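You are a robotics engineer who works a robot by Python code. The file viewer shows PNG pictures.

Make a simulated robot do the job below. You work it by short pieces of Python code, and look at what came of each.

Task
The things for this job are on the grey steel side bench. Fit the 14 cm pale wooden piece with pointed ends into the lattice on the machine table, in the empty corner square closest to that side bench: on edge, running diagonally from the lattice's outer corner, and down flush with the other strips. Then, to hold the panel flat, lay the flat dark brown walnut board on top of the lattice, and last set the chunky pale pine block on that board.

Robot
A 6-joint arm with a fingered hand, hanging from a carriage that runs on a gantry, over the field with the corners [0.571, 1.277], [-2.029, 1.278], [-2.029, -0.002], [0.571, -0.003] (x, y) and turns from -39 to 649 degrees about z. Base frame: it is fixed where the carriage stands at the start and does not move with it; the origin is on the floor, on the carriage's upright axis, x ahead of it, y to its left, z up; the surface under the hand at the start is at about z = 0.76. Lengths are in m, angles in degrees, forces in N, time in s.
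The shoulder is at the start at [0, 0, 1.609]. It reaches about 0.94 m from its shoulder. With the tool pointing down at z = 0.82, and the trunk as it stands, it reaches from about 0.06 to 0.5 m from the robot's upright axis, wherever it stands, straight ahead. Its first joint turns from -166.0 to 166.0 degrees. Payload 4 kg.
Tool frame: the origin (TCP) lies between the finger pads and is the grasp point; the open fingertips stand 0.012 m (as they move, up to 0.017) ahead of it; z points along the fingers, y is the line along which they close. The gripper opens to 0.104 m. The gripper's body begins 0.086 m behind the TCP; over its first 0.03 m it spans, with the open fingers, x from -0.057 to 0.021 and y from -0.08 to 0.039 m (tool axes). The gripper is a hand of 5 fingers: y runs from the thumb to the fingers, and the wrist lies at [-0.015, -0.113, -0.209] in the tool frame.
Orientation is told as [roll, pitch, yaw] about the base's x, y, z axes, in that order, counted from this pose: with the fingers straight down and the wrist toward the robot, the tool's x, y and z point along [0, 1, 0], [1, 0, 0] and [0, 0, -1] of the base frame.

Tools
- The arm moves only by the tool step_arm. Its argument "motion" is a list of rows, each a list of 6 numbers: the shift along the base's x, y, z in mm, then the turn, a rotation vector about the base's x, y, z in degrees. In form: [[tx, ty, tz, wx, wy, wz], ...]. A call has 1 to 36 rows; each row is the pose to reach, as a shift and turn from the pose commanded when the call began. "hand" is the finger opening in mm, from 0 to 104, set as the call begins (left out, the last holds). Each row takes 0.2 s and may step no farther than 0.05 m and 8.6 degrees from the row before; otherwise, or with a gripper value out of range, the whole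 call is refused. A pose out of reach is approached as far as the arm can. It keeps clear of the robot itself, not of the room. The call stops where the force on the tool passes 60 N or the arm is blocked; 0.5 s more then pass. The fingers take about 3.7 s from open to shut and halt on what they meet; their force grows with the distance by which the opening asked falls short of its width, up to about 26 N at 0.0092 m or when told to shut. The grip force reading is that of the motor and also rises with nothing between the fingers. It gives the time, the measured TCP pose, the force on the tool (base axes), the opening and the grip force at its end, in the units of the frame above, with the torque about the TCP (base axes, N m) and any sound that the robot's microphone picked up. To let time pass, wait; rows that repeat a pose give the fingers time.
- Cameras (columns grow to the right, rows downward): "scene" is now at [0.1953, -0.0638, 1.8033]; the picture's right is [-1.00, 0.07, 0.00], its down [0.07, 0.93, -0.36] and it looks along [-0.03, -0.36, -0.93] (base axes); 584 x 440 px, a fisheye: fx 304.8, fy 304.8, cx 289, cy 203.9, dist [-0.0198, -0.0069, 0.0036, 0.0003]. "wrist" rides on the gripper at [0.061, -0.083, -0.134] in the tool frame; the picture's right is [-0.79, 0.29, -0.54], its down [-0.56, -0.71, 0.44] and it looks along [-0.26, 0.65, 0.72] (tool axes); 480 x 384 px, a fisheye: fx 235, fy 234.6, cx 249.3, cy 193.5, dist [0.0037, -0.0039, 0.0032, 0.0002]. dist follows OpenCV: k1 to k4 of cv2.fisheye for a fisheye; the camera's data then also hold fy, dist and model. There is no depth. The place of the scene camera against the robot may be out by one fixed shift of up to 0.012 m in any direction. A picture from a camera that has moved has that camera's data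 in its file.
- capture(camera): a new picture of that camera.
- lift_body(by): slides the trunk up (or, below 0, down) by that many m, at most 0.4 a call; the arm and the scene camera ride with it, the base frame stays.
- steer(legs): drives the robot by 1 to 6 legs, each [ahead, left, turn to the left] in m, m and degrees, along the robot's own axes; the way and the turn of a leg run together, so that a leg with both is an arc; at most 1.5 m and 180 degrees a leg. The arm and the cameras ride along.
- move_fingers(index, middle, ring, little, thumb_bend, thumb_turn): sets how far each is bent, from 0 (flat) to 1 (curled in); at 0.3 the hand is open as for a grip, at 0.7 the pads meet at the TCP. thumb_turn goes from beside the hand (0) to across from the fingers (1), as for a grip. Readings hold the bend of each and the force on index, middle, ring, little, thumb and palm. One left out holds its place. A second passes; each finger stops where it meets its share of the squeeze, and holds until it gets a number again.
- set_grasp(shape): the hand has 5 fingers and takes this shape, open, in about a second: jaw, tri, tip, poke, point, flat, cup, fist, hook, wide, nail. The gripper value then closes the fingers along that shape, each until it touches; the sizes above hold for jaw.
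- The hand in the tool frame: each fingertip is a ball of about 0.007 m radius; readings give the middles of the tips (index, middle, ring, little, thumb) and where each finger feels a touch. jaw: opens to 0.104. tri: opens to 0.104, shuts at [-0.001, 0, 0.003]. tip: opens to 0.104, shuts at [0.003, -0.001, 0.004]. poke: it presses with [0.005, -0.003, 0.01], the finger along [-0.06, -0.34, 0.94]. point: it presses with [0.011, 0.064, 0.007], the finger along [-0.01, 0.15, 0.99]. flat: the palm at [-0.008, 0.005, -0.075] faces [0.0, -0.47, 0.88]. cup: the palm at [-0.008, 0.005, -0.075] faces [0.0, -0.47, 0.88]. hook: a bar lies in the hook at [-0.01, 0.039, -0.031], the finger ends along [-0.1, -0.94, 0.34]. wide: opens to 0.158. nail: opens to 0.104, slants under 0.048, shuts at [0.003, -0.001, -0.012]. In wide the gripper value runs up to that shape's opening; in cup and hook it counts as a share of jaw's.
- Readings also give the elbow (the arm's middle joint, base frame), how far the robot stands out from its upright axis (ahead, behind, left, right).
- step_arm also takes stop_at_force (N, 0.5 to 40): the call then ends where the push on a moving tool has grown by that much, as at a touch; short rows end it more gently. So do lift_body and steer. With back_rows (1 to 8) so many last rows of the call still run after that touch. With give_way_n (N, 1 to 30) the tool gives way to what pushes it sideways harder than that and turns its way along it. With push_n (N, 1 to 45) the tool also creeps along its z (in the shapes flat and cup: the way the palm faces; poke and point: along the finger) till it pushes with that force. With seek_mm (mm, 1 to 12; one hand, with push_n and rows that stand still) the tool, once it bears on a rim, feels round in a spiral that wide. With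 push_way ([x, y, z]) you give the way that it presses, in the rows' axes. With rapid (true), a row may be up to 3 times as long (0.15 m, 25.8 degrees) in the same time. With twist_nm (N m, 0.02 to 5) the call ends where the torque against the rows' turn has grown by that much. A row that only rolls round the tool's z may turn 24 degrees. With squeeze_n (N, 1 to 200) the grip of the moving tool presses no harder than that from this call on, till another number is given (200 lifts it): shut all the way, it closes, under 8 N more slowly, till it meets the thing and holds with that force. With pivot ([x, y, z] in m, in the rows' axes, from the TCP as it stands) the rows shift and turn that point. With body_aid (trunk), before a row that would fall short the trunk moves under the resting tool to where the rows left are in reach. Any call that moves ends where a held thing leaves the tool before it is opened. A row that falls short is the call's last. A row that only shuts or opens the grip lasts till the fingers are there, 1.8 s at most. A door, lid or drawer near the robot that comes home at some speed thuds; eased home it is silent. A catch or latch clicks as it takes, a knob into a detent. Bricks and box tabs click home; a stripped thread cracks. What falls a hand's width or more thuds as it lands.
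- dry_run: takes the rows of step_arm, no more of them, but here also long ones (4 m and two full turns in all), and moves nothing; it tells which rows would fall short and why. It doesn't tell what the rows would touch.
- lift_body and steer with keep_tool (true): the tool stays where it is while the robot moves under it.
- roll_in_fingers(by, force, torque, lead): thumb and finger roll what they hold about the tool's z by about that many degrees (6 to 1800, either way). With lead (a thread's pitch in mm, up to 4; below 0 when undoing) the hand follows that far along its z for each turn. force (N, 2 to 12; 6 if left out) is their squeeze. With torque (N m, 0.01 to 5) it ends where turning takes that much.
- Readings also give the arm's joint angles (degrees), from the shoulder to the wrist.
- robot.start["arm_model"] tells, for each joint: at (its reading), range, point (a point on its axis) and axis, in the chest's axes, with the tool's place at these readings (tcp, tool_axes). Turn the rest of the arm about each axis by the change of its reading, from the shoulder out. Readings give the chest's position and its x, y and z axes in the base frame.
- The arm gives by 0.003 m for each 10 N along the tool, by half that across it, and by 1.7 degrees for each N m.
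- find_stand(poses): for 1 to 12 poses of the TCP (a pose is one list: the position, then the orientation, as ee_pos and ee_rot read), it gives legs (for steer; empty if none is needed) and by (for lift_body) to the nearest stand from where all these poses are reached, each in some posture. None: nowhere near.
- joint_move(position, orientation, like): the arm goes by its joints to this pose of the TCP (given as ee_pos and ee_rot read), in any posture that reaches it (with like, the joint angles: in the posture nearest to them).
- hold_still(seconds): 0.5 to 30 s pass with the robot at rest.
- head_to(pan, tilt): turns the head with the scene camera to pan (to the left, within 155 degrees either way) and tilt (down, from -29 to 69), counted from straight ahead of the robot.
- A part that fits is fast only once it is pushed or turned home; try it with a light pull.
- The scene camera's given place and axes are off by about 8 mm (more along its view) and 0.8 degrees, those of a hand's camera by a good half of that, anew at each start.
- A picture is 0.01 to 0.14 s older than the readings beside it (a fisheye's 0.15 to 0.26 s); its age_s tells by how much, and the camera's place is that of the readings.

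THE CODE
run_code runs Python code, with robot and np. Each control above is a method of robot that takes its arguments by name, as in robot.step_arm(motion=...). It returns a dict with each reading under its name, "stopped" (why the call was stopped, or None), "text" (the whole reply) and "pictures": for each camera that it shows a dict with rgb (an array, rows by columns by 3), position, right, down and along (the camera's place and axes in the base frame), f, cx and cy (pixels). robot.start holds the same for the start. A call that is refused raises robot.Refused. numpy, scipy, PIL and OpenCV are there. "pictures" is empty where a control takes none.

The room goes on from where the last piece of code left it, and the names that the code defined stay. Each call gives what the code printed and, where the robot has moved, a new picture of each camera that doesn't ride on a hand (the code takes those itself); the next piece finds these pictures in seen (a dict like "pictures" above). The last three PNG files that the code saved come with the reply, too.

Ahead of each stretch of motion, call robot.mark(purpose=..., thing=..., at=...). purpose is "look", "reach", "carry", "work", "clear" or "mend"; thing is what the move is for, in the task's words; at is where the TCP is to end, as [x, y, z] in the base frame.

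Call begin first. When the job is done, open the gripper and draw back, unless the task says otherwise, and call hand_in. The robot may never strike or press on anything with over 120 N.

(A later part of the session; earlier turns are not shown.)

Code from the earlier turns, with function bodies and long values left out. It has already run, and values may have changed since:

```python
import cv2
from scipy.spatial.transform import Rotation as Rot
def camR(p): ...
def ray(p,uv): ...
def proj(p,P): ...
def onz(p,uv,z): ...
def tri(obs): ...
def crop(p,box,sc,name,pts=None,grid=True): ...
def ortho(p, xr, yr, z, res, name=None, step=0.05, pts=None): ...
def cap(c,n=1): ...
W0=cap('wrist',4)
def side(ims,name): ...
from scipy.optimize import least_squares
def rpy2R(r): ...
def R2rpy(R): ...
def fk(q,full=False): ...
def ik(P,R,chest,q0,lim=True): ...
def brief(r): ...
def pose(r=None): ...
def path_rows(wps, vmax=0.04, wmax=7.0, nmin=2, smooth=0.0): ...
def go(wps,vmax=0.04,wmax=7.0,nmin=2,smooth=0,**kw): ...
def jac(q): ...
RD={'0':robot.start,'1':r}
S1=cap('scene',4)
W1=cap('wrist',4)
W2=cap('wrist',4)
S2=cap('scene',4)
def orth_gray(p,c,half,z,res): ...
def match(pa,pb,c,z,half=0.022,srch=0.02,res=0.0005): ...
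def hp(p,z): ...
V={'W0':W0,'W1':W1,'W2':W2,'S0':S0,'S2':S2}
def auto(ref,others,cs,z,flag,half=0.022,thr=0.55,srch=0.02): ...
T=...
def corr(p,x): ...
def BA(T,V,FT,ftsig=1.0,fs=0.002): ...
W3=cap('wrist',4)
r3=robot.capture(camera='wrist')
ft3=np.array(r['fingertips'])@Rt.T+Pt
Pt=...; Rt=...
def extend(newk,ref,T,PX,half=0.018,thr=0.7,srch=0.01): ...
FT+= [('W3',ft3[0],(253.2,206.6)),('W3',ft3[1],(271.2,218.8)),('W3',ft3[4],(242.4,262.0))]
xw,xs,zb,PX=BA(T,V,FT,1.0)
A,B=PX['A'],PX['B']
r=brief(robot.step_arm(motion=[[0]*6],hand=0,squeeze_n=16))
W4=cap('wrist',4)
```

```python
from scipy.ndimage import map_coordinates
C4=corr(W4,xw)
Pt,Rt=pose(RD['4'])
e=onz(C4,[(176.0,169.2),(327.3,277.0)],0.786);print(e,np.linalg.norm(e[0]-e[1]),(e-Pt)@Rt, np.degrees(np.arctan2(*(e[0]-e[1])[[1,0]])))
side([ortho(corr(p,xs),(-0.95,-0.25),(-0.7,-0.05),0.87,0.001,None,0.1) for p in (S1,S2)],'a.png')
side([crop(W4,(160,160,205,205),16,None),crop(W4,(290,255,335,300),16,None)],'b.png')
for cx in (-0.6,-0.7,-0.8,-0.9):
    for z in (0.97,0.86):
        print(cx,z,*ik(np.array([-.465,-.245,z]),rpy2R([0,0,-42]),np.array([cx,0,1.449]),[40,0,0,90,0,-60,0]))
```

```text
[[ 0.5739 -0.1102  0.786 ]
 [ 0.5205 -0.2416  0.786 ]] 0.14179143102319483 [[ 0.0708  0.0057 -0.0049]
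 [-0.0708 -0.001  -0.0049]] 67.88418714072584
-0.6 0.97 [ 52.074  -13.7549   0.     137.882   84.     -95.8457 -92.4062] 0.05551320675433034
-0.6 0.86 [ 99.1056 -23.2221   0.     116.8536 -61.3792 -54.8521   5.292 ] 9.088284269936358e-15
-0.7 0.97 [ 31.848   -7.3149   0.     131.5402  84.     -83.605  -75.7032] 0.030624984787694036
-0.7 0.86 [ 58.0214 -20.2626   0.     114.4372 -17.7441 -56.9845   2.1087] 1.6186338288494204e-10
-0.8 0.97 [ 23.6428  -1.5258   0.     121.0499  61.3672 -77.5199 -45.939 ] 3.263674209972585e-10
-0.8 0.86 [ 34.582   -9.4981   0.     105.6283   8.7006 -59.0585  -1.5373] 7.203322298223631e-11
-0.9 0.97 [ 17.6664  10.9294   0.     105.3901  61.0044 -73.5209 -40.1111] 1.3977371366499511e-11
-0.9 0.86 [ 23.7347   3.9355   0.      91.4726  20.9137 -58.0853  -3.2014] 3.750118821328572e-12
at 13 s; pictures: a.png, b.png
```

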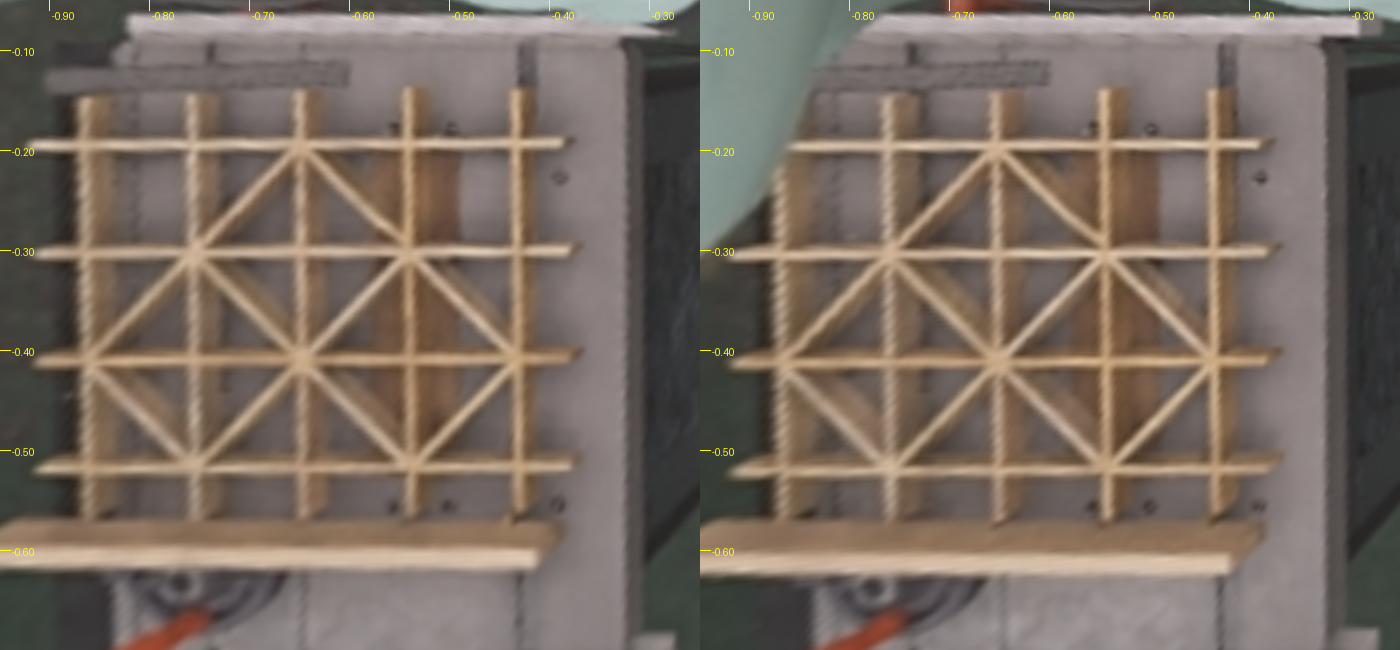

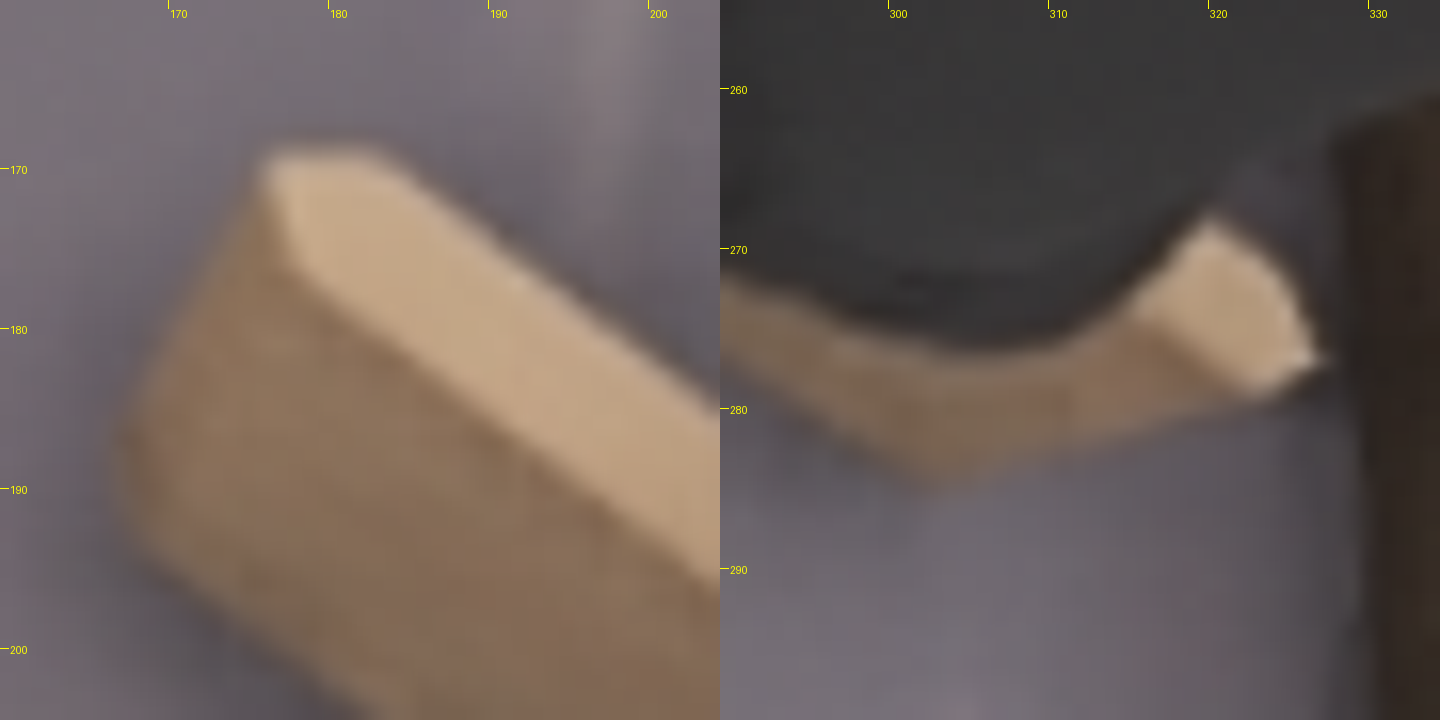

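```python
wps=[([.545,-.175,.84],[0,0,-19.4]),([.367,-.247,.96],[0,0,-42.3])]
dr=robot.dry_run(motion=path_rows(wps,vmax=.03,smooth=1)); print(dr['text'])
if 'would fall short' not in dr['text'] or 'none' in dr['text'].split('\n')[0]:
    robot.mark(purpose='carry',thing='14 cm pale wooden piece with pointed ends',at=[-.483,-.245,.96])
    r=go(wps,vmax=.03,smooth=1)
    r=brief(robot.steer(legs=[[-0.85,0,0]])); RD['5']=r
    W5=cap('wrist',4);S5=cap('scene',4)
    crop(W5,(0,0,480,384),3,'a.png');crop(S5,(200,100,460,320),5,'b.png')
```

```text
every row is in reach
fingertips at the last pose, as now bent (base frame): [[0.379, -0.248, 0.956], [0.368, -0.259, 0.957], [0.346, -0.26, 1.021], [0.333, -0.27, 1.027], [0.362, -0.241, 0.958]]
stopped None | t 15.8 | ee_pos [0.3697, -0.2461, 0.96] | ee_rot [-0.4, -0.4, -42.1] | force [-0.4, 0.5, 0.8] | wrist_torque [0.0, -0.01, 0.01] | width 0.0033 | grip_force 16.0 | finger forces [7.6, 6.5, 0.1, 0.1, 14.2, 0.0] | joint angles [22.2, 0.6, 0.0, 115.4, 52.3, -74.5, -35.4] | robot x, y, heading [0.0014, -0.0012, -0.2] | chest position [0.0009, 0.0, 1.4492] | touch [[0.0062, 0.0038, 0.0033], [-0.0098, 0.0045, 0.0027], None, None, [-0.0014, -0.003, 0.0027]] | joints allow a turn about the tool's z of [0.0, 0.0] | 
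stopped None | t 20.3 | ee_pos [-0.4732, -0.2417, 0.9598] | ee_rot [-0.5, -0.4, -41.8] | force [0.4, -0.1, -0.6] | wrist_torque [0.0, -0.01, -0.02] | width 0.0024 | grip_force 16.1 | finger forces [8.2, 6.2, 0.0, 0.0, 14.3, 0.1] | joint angles [22.2, 0.7, 0.0, 115.3, 52.4, -74.5, -35.5] | robot x, y, heading [-0.8446, -0.0052, 0.5] | chest position [-0.8454, 0.0012, 1.4481] | touch [[0.0058, 0.0038, 0.0042], [-0.0106, 0.0028, 0.0028], None, None, [0.0003, -0.0033, 0.0032]] |
at 20 s; pictures: scene, a.png, b.png
```

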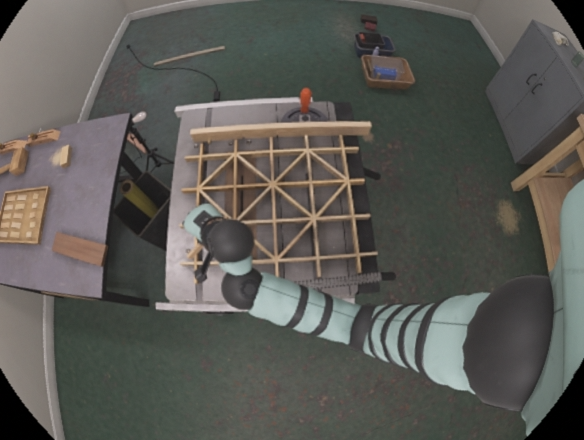

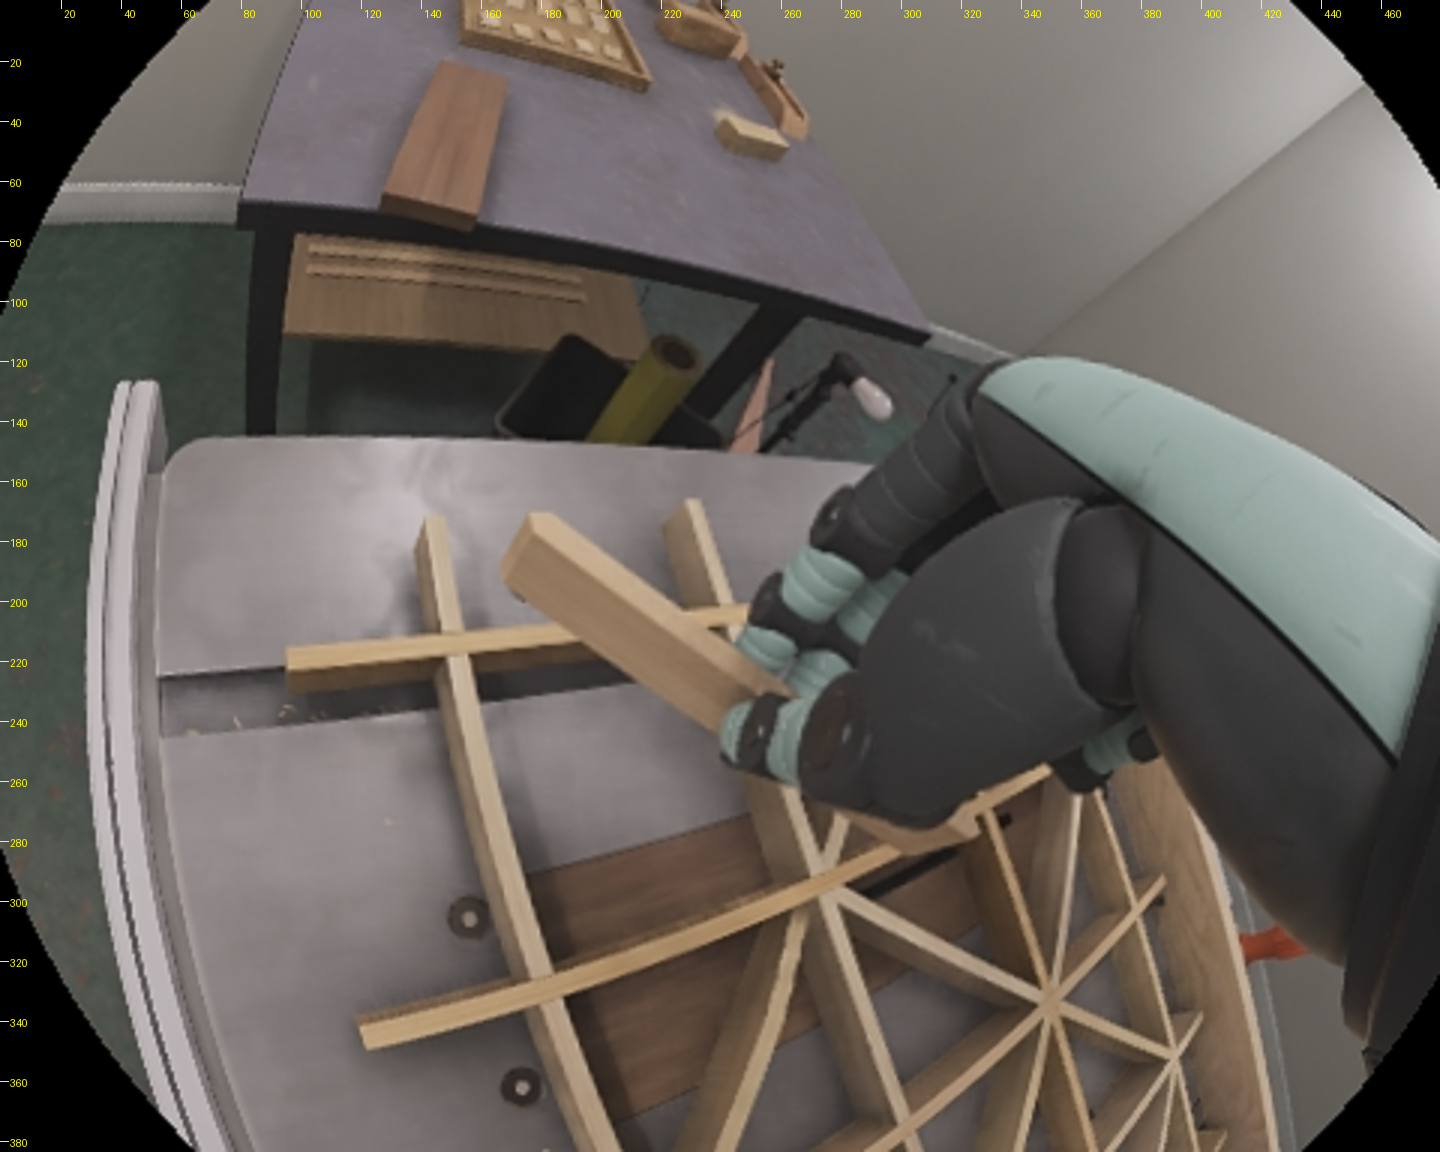

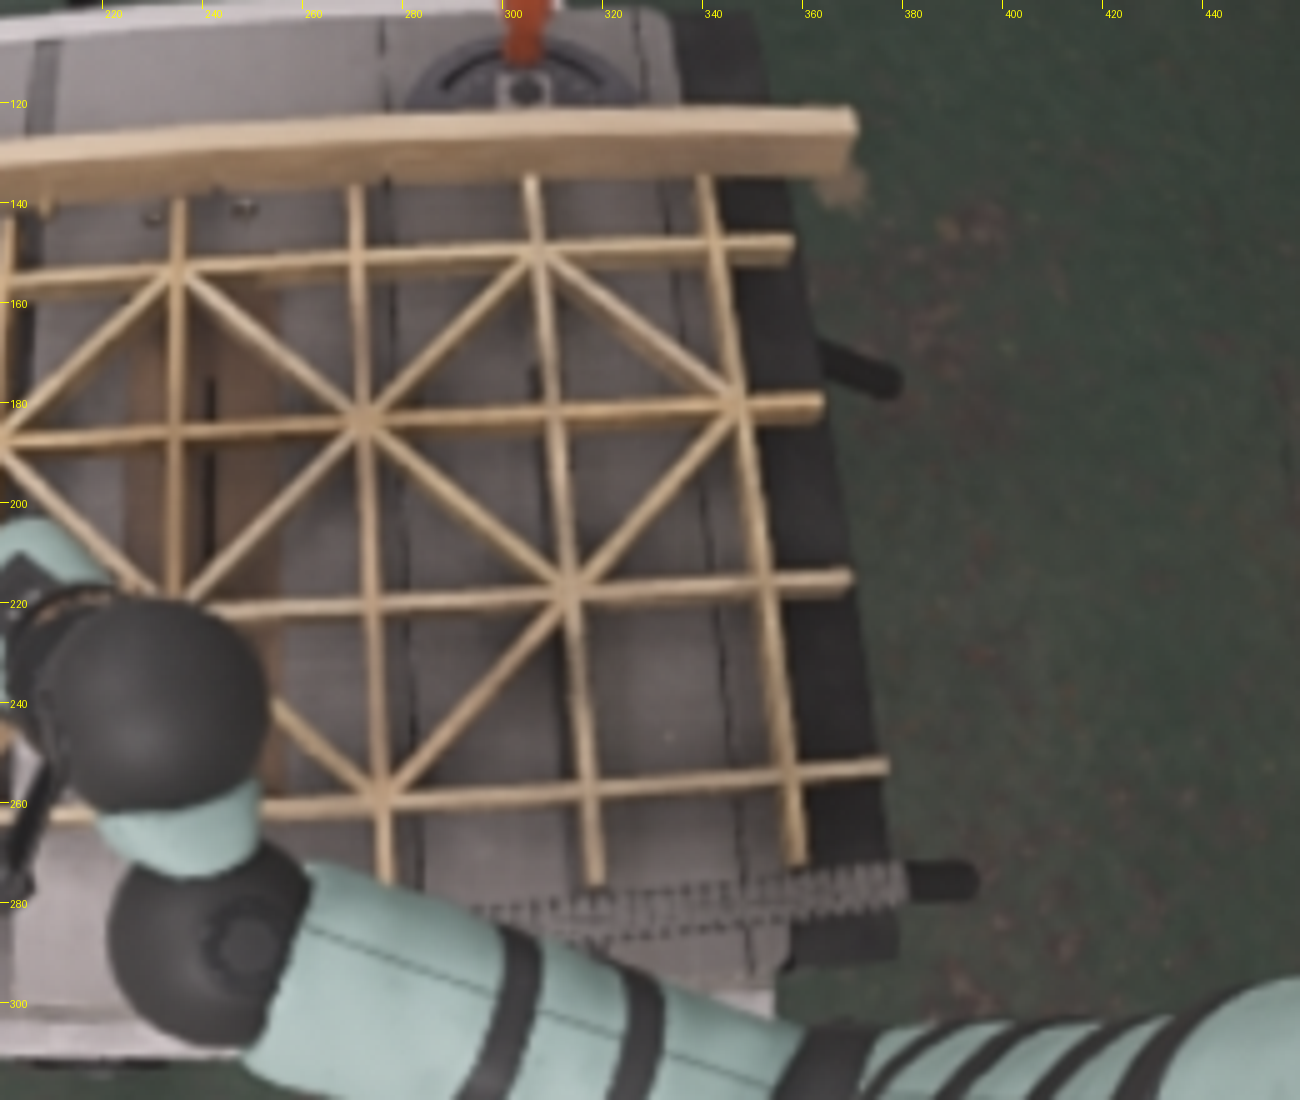

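```python
n5={(2,0):(276.3,259.7),(3,0):(316.9,257.3),(4,0):(357.1,254.3),(2,1):(273.9,220.1),(3,1):(313.5,217.9),(4,1):(352.5,215.7),(1,2):(234.5,185.7),(2,2):(272.3,183.7),(3,2):(310.5,181.7),(4,2):(347.5,180.1),(1,3):(235.1,153.1),(2,3):(270.9,150.9),(3,3):(307.3,149.1),(4,3):(342.7,148.1)}
n1={(0,0):(460.3,252.2),(1,0):(482.3,248.3),(2,0):(502.2,244.7),(3,0):(519.7,241.5),(4,0):(535.3,238.3),(0,1):(454.3,223.5),(1,1):(476.5,221),(2,1):(496,218.8),(3,1):(513.7,216.3),(4,1):(529.2,214.3),(0,2):(448,196),(1,2):(469.8,194.5),(2,2):(489.3,193.3),(3,2):(507,192.2),(4,2):(522.3,191.2),(0,3):(440.8,170.3),(1,3):(462.7,169.8),(2,3):(482.2,169.3),(3,3):(499.8,169.2),(4,3):(515.7,169)}
def nodes(x,keys):
    L=np.array([[(.5-i)*x[4],(.5-j)*x[5],0] for i,j in keys]);return L@Rot.from_rotvec([0,0,x[3]]).as_matrix().T+x[:3]
def f(x): return np.r_[(proj(corr(S1,xs),nodes(x,n1))-list(n1.values())).ravel(),(proj(corr(S5,xs),nodes(x,n5))-list(n5.values())).ravel()]
s_=least_squares(f,[-.48,-.245,.88,0,.107,.107]);print(s_.x,np.std(s_.fun));xl=s_.x
C5=corr(W5,xw)
nw={(0,0):(150.7,213.8),(1,0):(179.7,329.7),(1,1):(273.8,293.8),(2,2):(349.3,335.2)}
def f(x): return (proj(C5,nodes(np.r_[x,xl[4:]],nw))-list(nw.values())).ravel()
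s_=least_squares(f,xl[:4]);print(s_.x,s_.fun);xl5=s_.x
ortho(C5,(-.62,-.36),(-.38,-.12),xl5[2],0.00025,'a.png',0.02)
crop(W5,(120,155,350,345),6,'b.png')
```

```text
[-0.4767 -0.245   0.8869  0.0067  0.1055  0.1056] 0.2586766454325302
[-0.4771 -0.2465  0.888  -0.0034] [-0.2207 -0.3571  0.6181 -0.3275 -0.7889  0.9929  0.4592 -0.2846]
at 20 s; pictures: a.png, b.png
```

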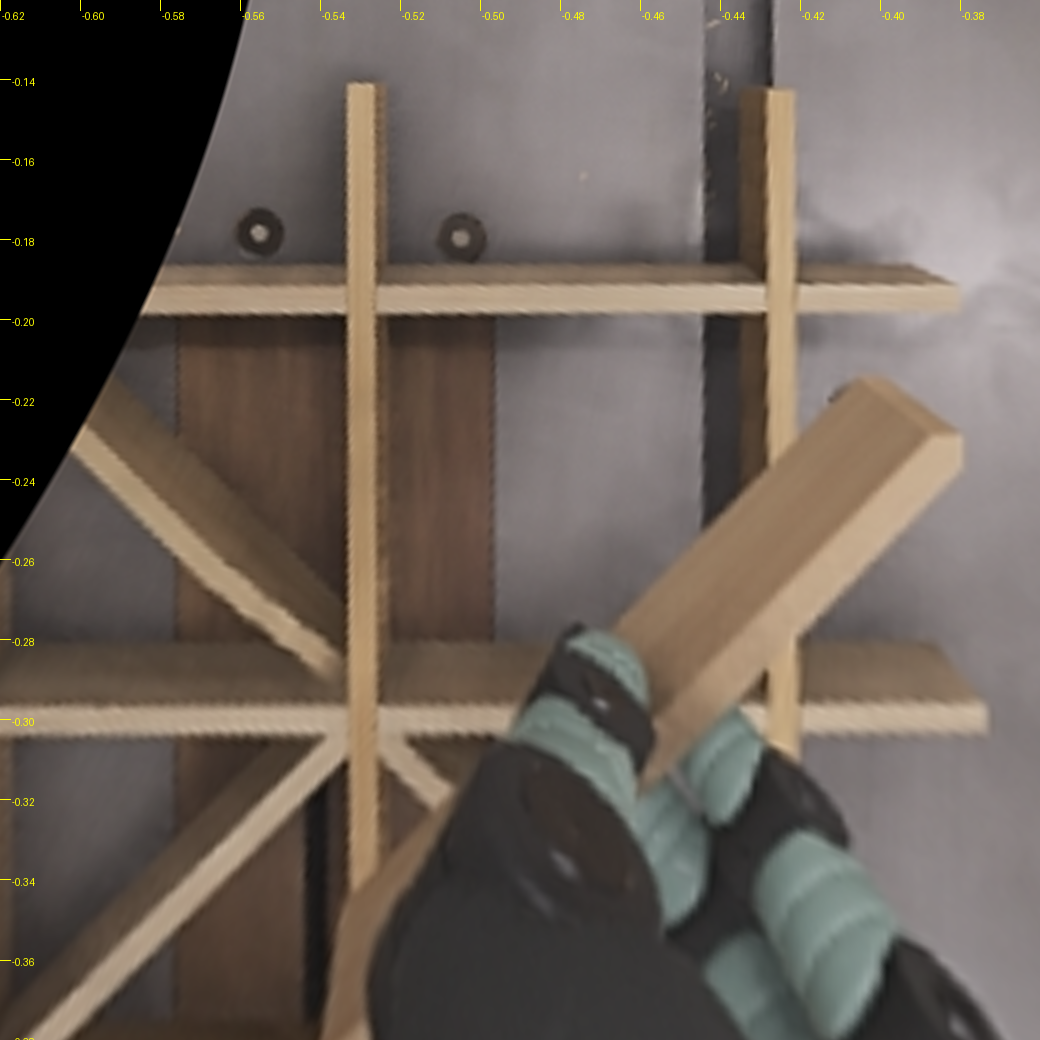

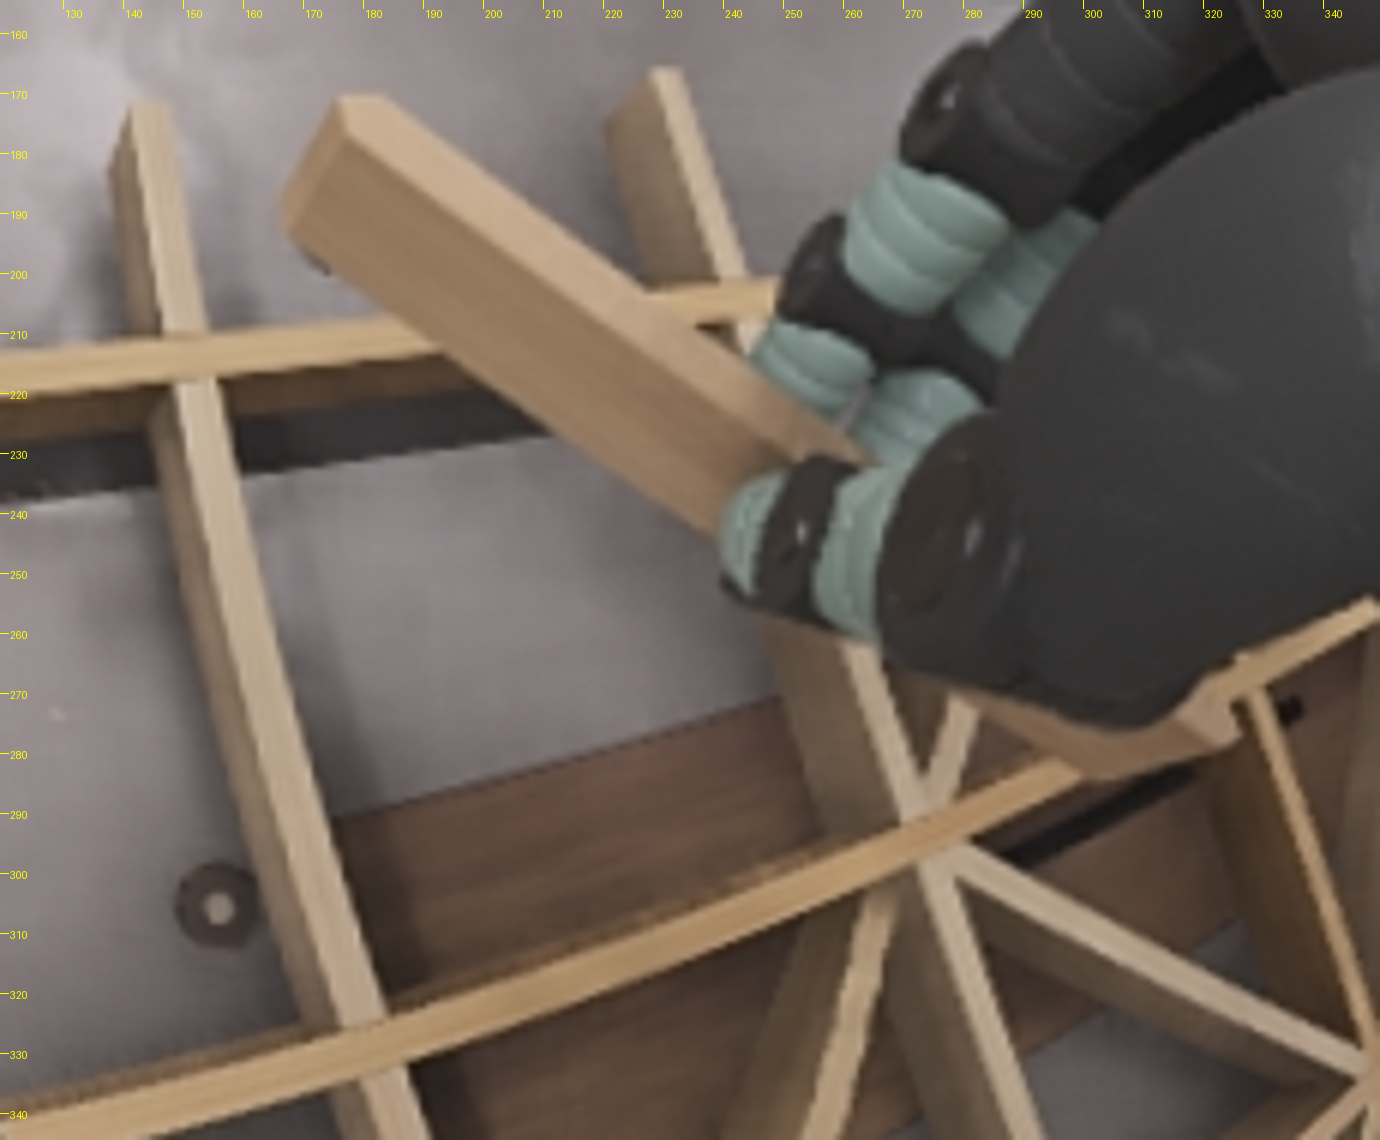

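```python
def lin(p): return (np.clip(p['rgb'],0,255)/255.)**1.0
def edge_obs(p,segs,T,srch=2.5,step=0.002,thr=0.012,mask=None):
    img=lin(p);R,t=T;out=[]
    for si,(a,b) in enumerate(segs):
        n=max(2,int(np.linalg.norm(b-a)/step)+1)
        for s in np.linspace(0,1,n):
            P=R@(a+(b-a)*s)+t;P2=P+R@(b-a)/np.linalg.norm(b-a)*1e-4
            u,u2=proj(p,[P,P2]);d=(u2-u)/np.linalg.norm(u2-u);nn=np.array([-d[1],d[0]])
            if not(4<u[0]<475 and 4<u[1]<379): continue
            if mask is not None and mask[int(round(u[1])),int(round(u[0]))]: continue
            ks=np.arange(-srch-1,srch+1.01,0.1)
            pr=0
            for o in (-.5,0,.5):
                q=u+o*d+ks[:,None]*nn
                pr=pr+np.stack([map_coordinates(p.setdefault('_c%d'%c,None) if p.get('_c%d'%c) is not None else _prep(p,c),[q[:,1],q[:,0]],order=3,prefilter=False) for c in range(3)],1)/3
            g=np.linalg.norm(pr[10:]-pr[:-10],axis=1);kk=ks[5:-5]
            i=np.argmax(g)
            if i<4 or i>len(g)-5 or g[i]<thr: continue
            l=i;h=i
            while l>0 and g[l-1]>.6*g[i]: l-=1
            while h<len(g)-1 and g[h+1]>.6*g[i]: h+=1
            w=g[l:h+1]-.6*g[i];k=(kk[l:h+1]*w).sum()/w.sum()
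            out.append((si,s,u+k*nn,nn,g[i]))
    return out
from scipy.ndimage import spline_filter
def _prep(p,c):
    p['_c%d'%c]=spline_filter(lin(p)[:,:,c],3);return p['_c%d'%c]
def xT(x): return Rot.from_rotvec(x[3:6]).as_matrix(),x[:3]
def fit_model(p,segf,x0,sig,srchs=(3,2,1.5),mask=None,step=0.002,prior=None,verbose=True):
    x=np.array(x0,float);xp=np.array(x0 if prior is None else prior,float)
    for sr in srchs:
        ob=edge_obs(p,segf(x[6:]),xT(x),sr,step,mask=mask)
        si=np.array([o[0] for o in ob]);ss=np.array([o[1] for o in ob]);U=np.array([o[2] for o in ob]);N=np.array([o[3] for o in ob])
        def res(x):
            S=np.array(segf(x[6:]));R,t=xT(x);P=(S[si,0]+(S[si,1]-S[si,0])*ss[:,None])@R.T+t
            return np.r_[((proj(p,P)-U)*N).sum(1)/0.2,(x-xp)/sig]
        s=least_squares(res,x,loss='soft_l1',x_scale=0.001);x=s.x
    sd=np.sqrt(np.diag(np.linalg.inv(s.jac.T@s.jac)));e=s.fun[:len(U)]*.2
    if verbose: print('n',len(U),'med',np.median(abs(e)).round(3),'pos',x[:3],'rpy',Rot.from_rotvec(x[3:6]).as_euler('xyz',degrees=True).round(2),'dims',x[6:]*1000,'sd',(sd[:3]*1000).round(2),np.degrees(sd[3:6]).round(2),'\n  per seg',[(int(k),round(float(np.median(e[si==k])),2)) for k in np.unique(si)])
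    return x,U
v3=lambda *a: np.array(a,float)
def sub(a,b,s0,s1): return (a+(b-a)*s0,a+(b-a)*s1)
def piece_segs(d):
    L,t,h=d;a=L/2;s=a-t/2;n=t/2   # +x toward tip A, +y toward the camera side, z up
    return [(v3(s-.002,-n,0),v3(.012,-n,0)),(v3(s-.002,n,0),v3(.014,n,0)),(v3(s-.002,n,-h),v3(.006,n,-h)),
      (v3(a,0,-.004),v3(a,0,-h+.003)),sub(v3(a,0,0),v3(s,-n,0),.3,.7),sub(v3(a,0,-h),v3(s,n,-h),.3,.7),
      (v3(-s,n,-.003),v3(-s,n,-h+.003)),(v3(-s+.003,n,-h),v3(-s+.022,n,-h)),(v3(-s+.002,n,0),v3(-s+.007,n,0)),sub(v3(-a,0,0),v3(-s,-n,0),.3,.7),sub(v3(-a,0,0),v3(-s,n,0),.35,.65)]
def lat_segs(d):
    px,py,t=d;S=[]
    for i in (0,1):
        for e in (-1,1):
            x=(.5-i)*px+e*t/2
            for y0,y1 in ((py/2+.045,py/2+.008),(py/2-.007,-py/2+.007)): S.append((v3(x,y0,0),v3(x,y1,0)))
    for j in (0,1):
        for e in (-1,1):
            y=(.5-j)*py+e*t/2
            for x0,x1 in ((px/2+.04,px/2+.007),(px/2-.007,-px/2+.007),(-px/2-.012,-px/2-.08)): S.append((v3(x0,y,0),v3(x1,y,0)))
    for e in (-1,1):
        S.append((v3(-px/2-.015,-1.5*py+e*t/2,0),v3(-1.5*px+.015,-1.5*py+e*t/2,0)))
        S.append((v3(-1.5*px+e*t/2,-.5*py-.015,0),v3(-1.5*px+e*t/2,-1.5*py+.015,0)))
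    return S
Pt,Rt=pose(RD['4'])
x0=np.r_[.5472,-.1759,.786,0,0,np.radians(67.9),.139,.007,.025]
sigp=np.r_[[.01]*3,[.1]*3,1e-6,.002,.004]
xp4,U=fit_model(C4,piece_segs,x0,sigp,step=.0015)
crop(W4,(150,150,350,300),7,'a.png',pts=U)
def move_x(x,Ca,Cb):
    R,t=xT(x);M=camR(Cb)@np.linalg.inv(camR(Ca));M=Rot.from_matrix(M).as_matrix()
    return np.r_[M@(t-Ca['position'])+Cb['position'],Rot.from_matrix(M@R).as_rotvec(),x[6:]]
xp5,U=fit_model(C5,piece_segs,move_x(xp4,C4,C5),sigp,step=.0015)
handmask=np.zeros((384,480),np.uint8)
cv2.fillPoly(handmask,[np.array([(172,166),(186,166),(243,206),(247,188),(275,155),(325,115),(480,150),(480,384),(440,330),(385,262),(355,268),(332,270),(330,282),(303,289),(262,268),(234,252),(161,195)])],1)
sigl=np.r_[[.01]*3,[.05]*3,1e-6,1e-6,.002]
xc5,U2=fit_model(C5,lat_segs,np.r_[xl5[:3],0,0,xl5[3],.1055,.1055,.007],sigl,srchs=(2,1.5,1.2),mask=handmask)
crop(W5,(80,150,380,384),5,'b.png',pts=np.vstack([U,U2]))
```

```text
n 154 med 0.076 pos [ 0.5469 -0.1745  0.787 ] rpy [ 2.23  0.9  67.15] dims [139.       7.1111  23.4117] sd [0.25 0.09 0.28] [0.52 0.42 0.24] 
  per seg [(0, -0.02), (1, 0.03), (2, -0.06), (3, 0.01), (4, 0.31), (5, 0.26), (6, -0.02), (7, -0.17), (8, 0.1), (9, 0.02), (10, 0.05)]
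n 151 med 0.074 pos [-0.4745 -0.2432  0.9678] rpy [ 2.89  0.31 45.59] dims [139.       7.0962  22.7284] sd [0.23 0.09 0.27] [0.48 0.35 0.22] 
  per seg [(0, -0.02), (1, 0.01), (2, -0.01), (3, -0.02), (4, -0.03), (5, 0.65), (6, 0.01), (7, -0.02), (8, 0.03), (9, 0.03), (10, -0.02)]
n 631 med 0.07 pos [-0.477  -0.2476  0.8871] rpy [-0.04  0.01  0.17] dims [105.5 105.5   7. ] sd [0.02 0.03 0.05] [0.02 0.02 0.01] 
  per seg [(0, 0.04), (1, 0.02), (2, 0.0), (3, -0.03), (4, 0.03), (5, 0.01), (6, -0.08), (7, -0.03), (8, 0.02), (9, 0.03), (10, 0.0), (11, 0.16), (12, -0.03), (13, -0.05), (14, -0.04), (15, -0.05), (16, -0.0), (17, -0.09), (18, 0.07), (19, -0.02), (20, 0.12), (21, 0.02), (22, -0.04), (23, -0.01)]
at 20 s; pictures: a.png, b.png
```

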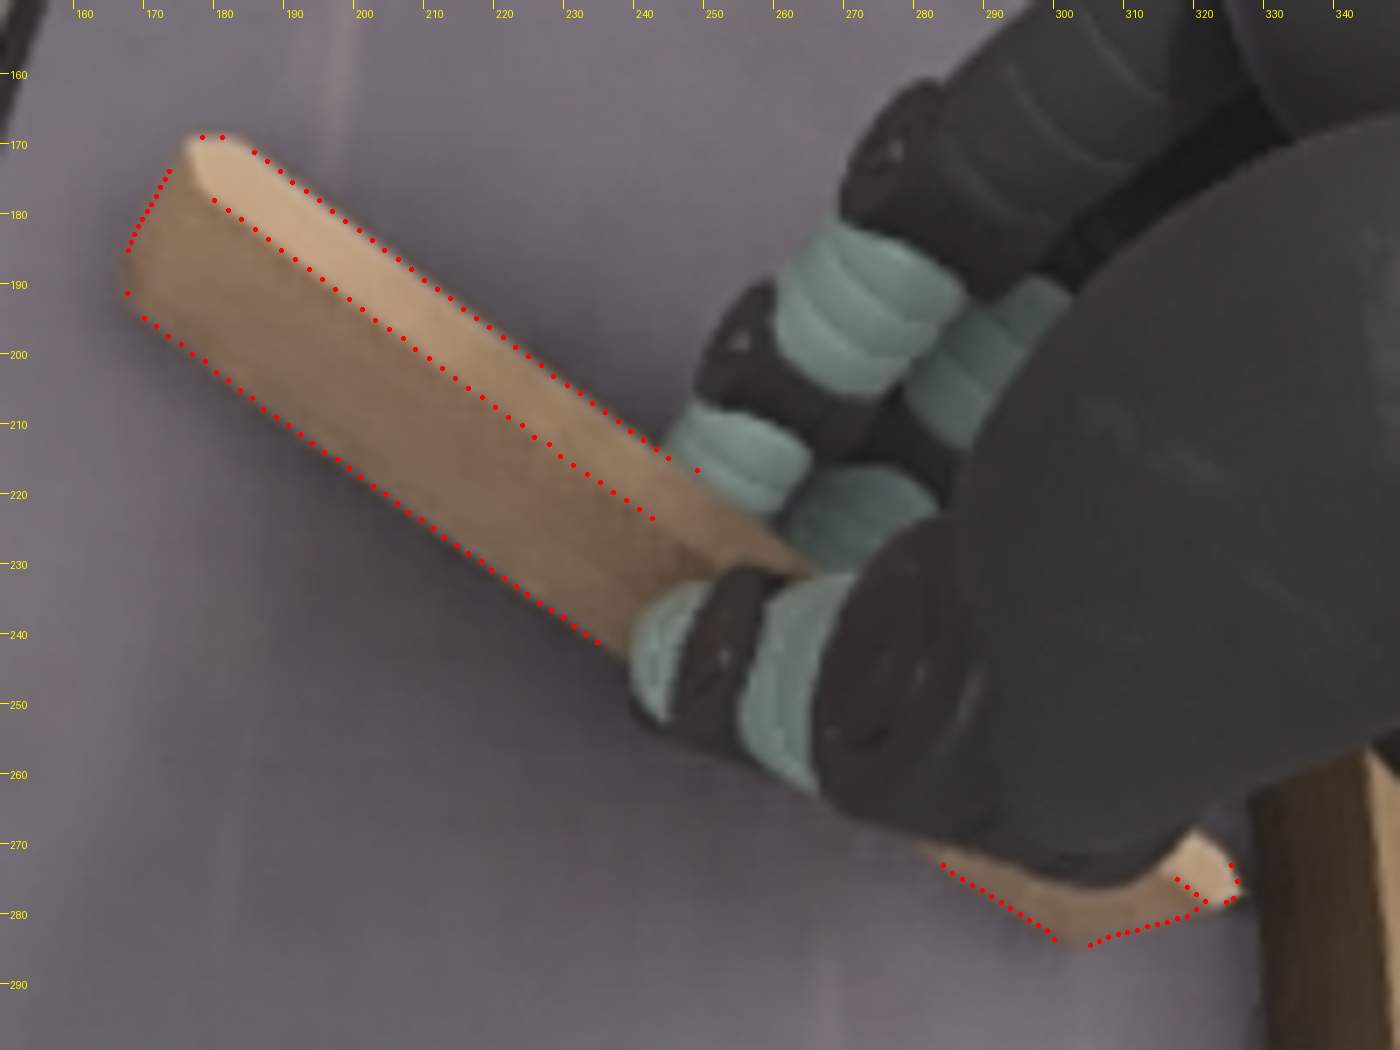

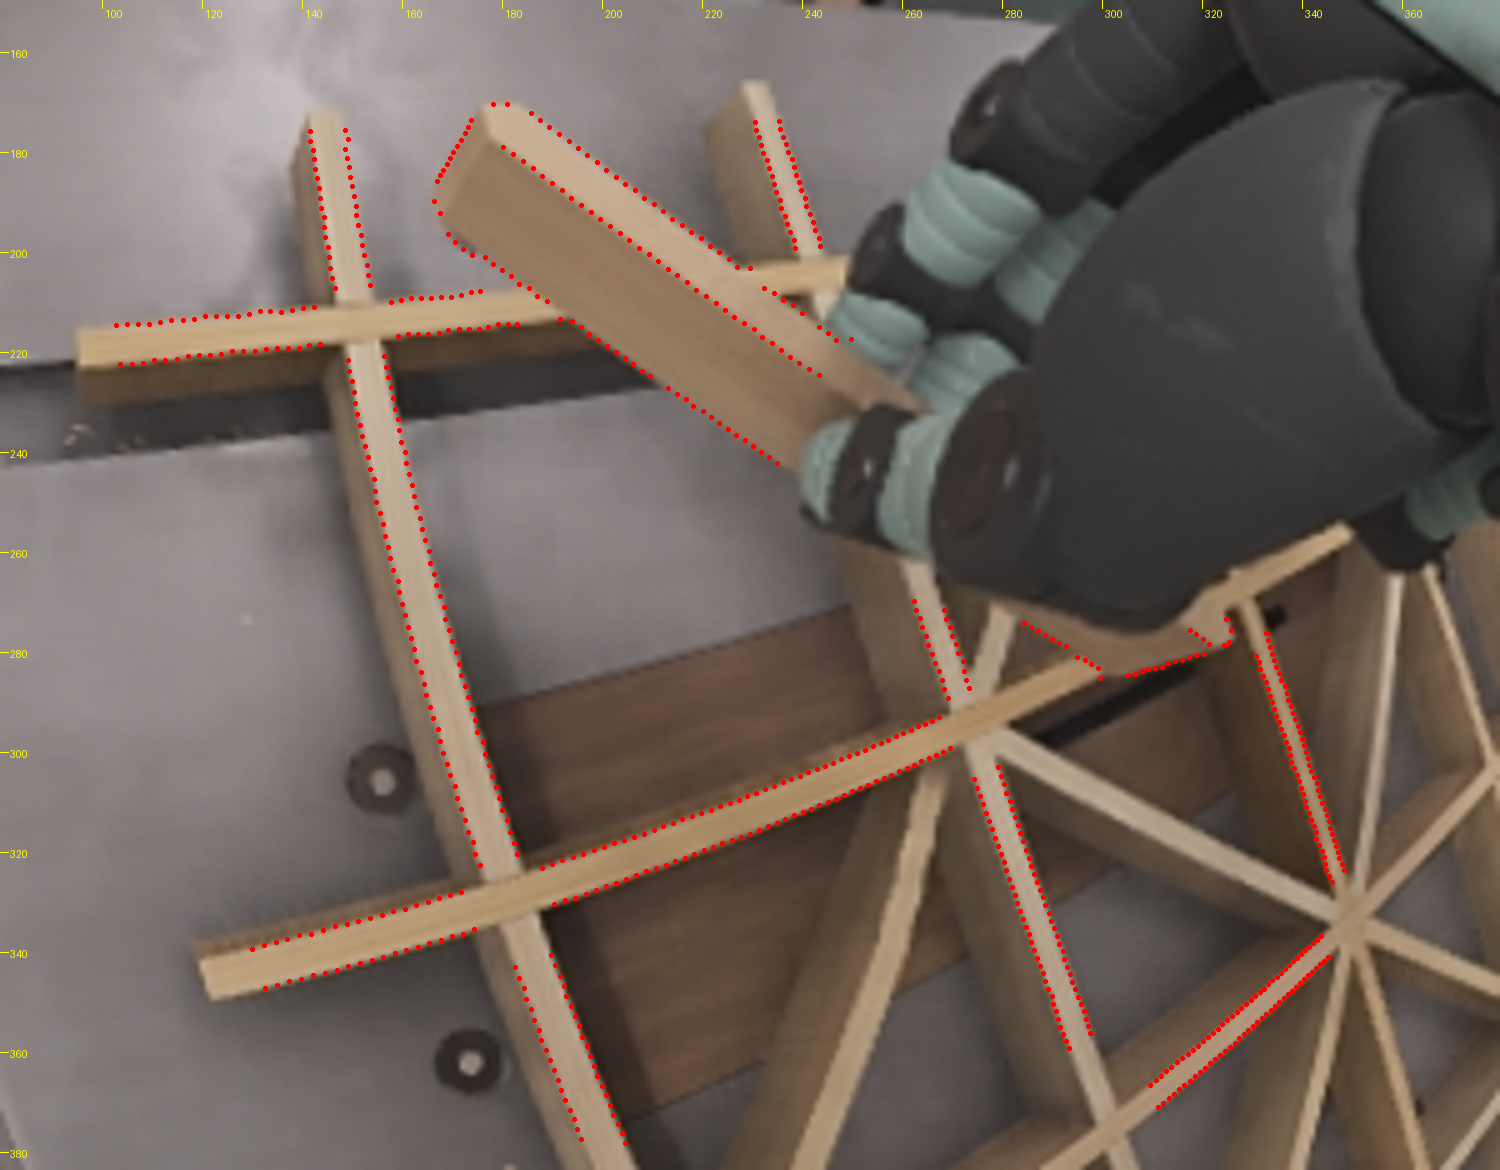

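```python
def lat_segs_h(d):
    px,py,t,h=d;S=lat_segs(d[:3])
    S+=[(v3(px/2-t/2,py/2+.045,-h),v3(px/2-t/2,py/2+.01,-h)),(v3(px/2-.025,py/2+t/2,-h),v3(-px/2+.01,py/2+t/2,-h)),(v3(px/2+.04,-py/2+t/2,-h),v3(px/2+.015,-py/2+t/2,-h)),(v3(-.02,-py/2+t/2,-h),v3(-px/2+.007,-py/2+t/2,-h)),(v3(-px/2-.03,-py/2+t/2,-h),v3(-px/2-.08,-py/2+t/2,-h))]
    return S
_=fit_model(C5,lat_segs_h,np.r_[xc5,.024],np.r_[sigl,.004],srchs=(2,1.5,1.2),mask=handmask)
def ps_free(d):
    L,t,h,tp=d;a=L/2;s=a-t/2;n=t/2
    return [(v3(s-.002,-n,0),v3(-.01,-n,0)),(v3(s-.002,n,0),v3(-.005,n,0)),(v3(s-.004,n,-h),v3(-.01,n,-h)),
      sub(v3(a,0,0),v3(a-tp,0,-h),.15,.85),sub(v3(a,0,0),v3(s,-n,0),.3,.7),sub(v3(a-tp,0,-h),v3(s-tp,n,-h),.3,.7)]
for p in (W2,W3):
    x,U=fit_model(corr(p,xw),ps_free,np.r_[.5462,-.174,.786,0,0,np.radians(70.6),.139,.007,.024,0],np.r_[.01,.01,1e-5,.001,.001,.1,1e-6,.002,.004,.003],step=.001)
def piece_segs(d):
    L,t,h,tp=d;a=L/2;s=a-t/2;n=t/2
    return [(v3(s-.002,-n,0),v3(.014,-n,0)),(v3(s-.002,n,0),v3(.014,n,0)),(v3(s-.003,n,-h),v3(.006,n,-h)),
      sub(v3(a,0,0),v3(a-tp,0,-h),.15,.85),sub(v3(a,0,0),v3(s,-n,0),.3,.7),sub(v3(a-tp,0,-h),v3(s-tp,n,-h),.3,.7),
      sub(v3(-s,n,0),v3(-s+tp,n,-h),.15,.85),(v3(-s+.004,n,-h),v3(-s+.022,n,-h)),(v3(-s+.002,n,0),v3(-s+.007,n,0)),sub(v3(-a,0,0),v3(-s,-n,0),.3,.7),sub(v3(-a,0,0),v3(-s,n,0),.35,.65)]
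x,U=fit_model(C4,piece_segs,np.r_[xp4,0],np.r_[sigp,.003],step=.001)
x,U=fit_model(C5,piece_segs,np.r_[xp5,0],np.r_[sigp,.003],step=.001)
side([crop(W3,(150,188,185,223),16,None),crop(W5,(160,165,195,200),16,None),crop(W5,(295,258,330,293),16,None)],'a.png')
```

```text
n 727 med 0.079 pos [-0.477  -0.2476  0.8871] rpy [-0.04  0.01  0.17] dims [105.5    105.5      6.9928  22.4822] sd [0.02 0.02 0.05] [0.02 0.02 0.01] 
  per seg [(0, 0.02), (1, 0.01), (2, -0.01), (3, -0.04), (4, 0.01), (5, 0.0), (6, -0.08), (7, -0.02), (8, 0.01), (9, 0.03), (10, 0.01), (11, 0.14), (12, -0.05), (13, -0.05), (14, -0.05), (15, -0.05), (16, 0.01), (17, -0.11), (18, 0.07), (19, -0.02), (20, 0.13), (21, 0.02), (22, -0.04), (23, -0.01), (24, 0.1), (25, 0.04), (26, 0.2), (27, -0.17), (28, -0.02)]
n 236 med 0.069 pos [ 0.5458 -0.1753  0.786 ] rpy [-0.   -0.   70.09] dims [139.       7.1356  22.7444  -1.3047] sd [0.08 0.2  0.01] [0.06 0.06 0.05] 
  per seg [(0, 0.01), (1, -0.01), (2, 0.0), (3, 0.07), (4, 0.87), (5, -0.06)]
n 233 med 0.066 pos [ 0.5447 -0.1738  0.786 ] rpy [-0.   -0.   70.06] dims [139.       7.0336  22.9112   0.189 ] sd [0.05 0.1  0.01] [0.06 0.06 0.05] 
  per seg [(0, -0.01), (1, -0.01), (2, -0.0), (3, -0.0), (4, 0.04), (5, 0.05)]
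n 219 med 0.071 pos [ 0.5463 -0.1743  0.7878] rpy [ 3.24  0.15 67.63] dims [139.       7.131   22.5463   0.5862] sd [0.26 0.11 0.34] [0.72 0.41 0.24] 
  per seg [(0, -0.01), (1, -0.0), (2, -0.04), (3, 0.01), (4, 0.18), (5, 0.3), (6, 0.0), (7, -0.08), (8, 0.03), (9, -0.07), (10, -0.04)]
n 215 med 0.078 pos [-0.4747 -0.243   0.9683] rpy [ 3.84 -0.07 45.86] dims [139.       7.158   22.0659   0.3423] sd [0.25 0.16 0.36] [0.71 0.32 0.25] 
  per seg [(0, 0.0), (1, 0.02), (2, -0.01), (3, -0.02), (4, -0.09), (5, 0.54), (6, -0.01), (7, 0.05), (8, 0.06), (9, 0.0), (10, -0.01)]
at 20 s; pictures: a.png
```

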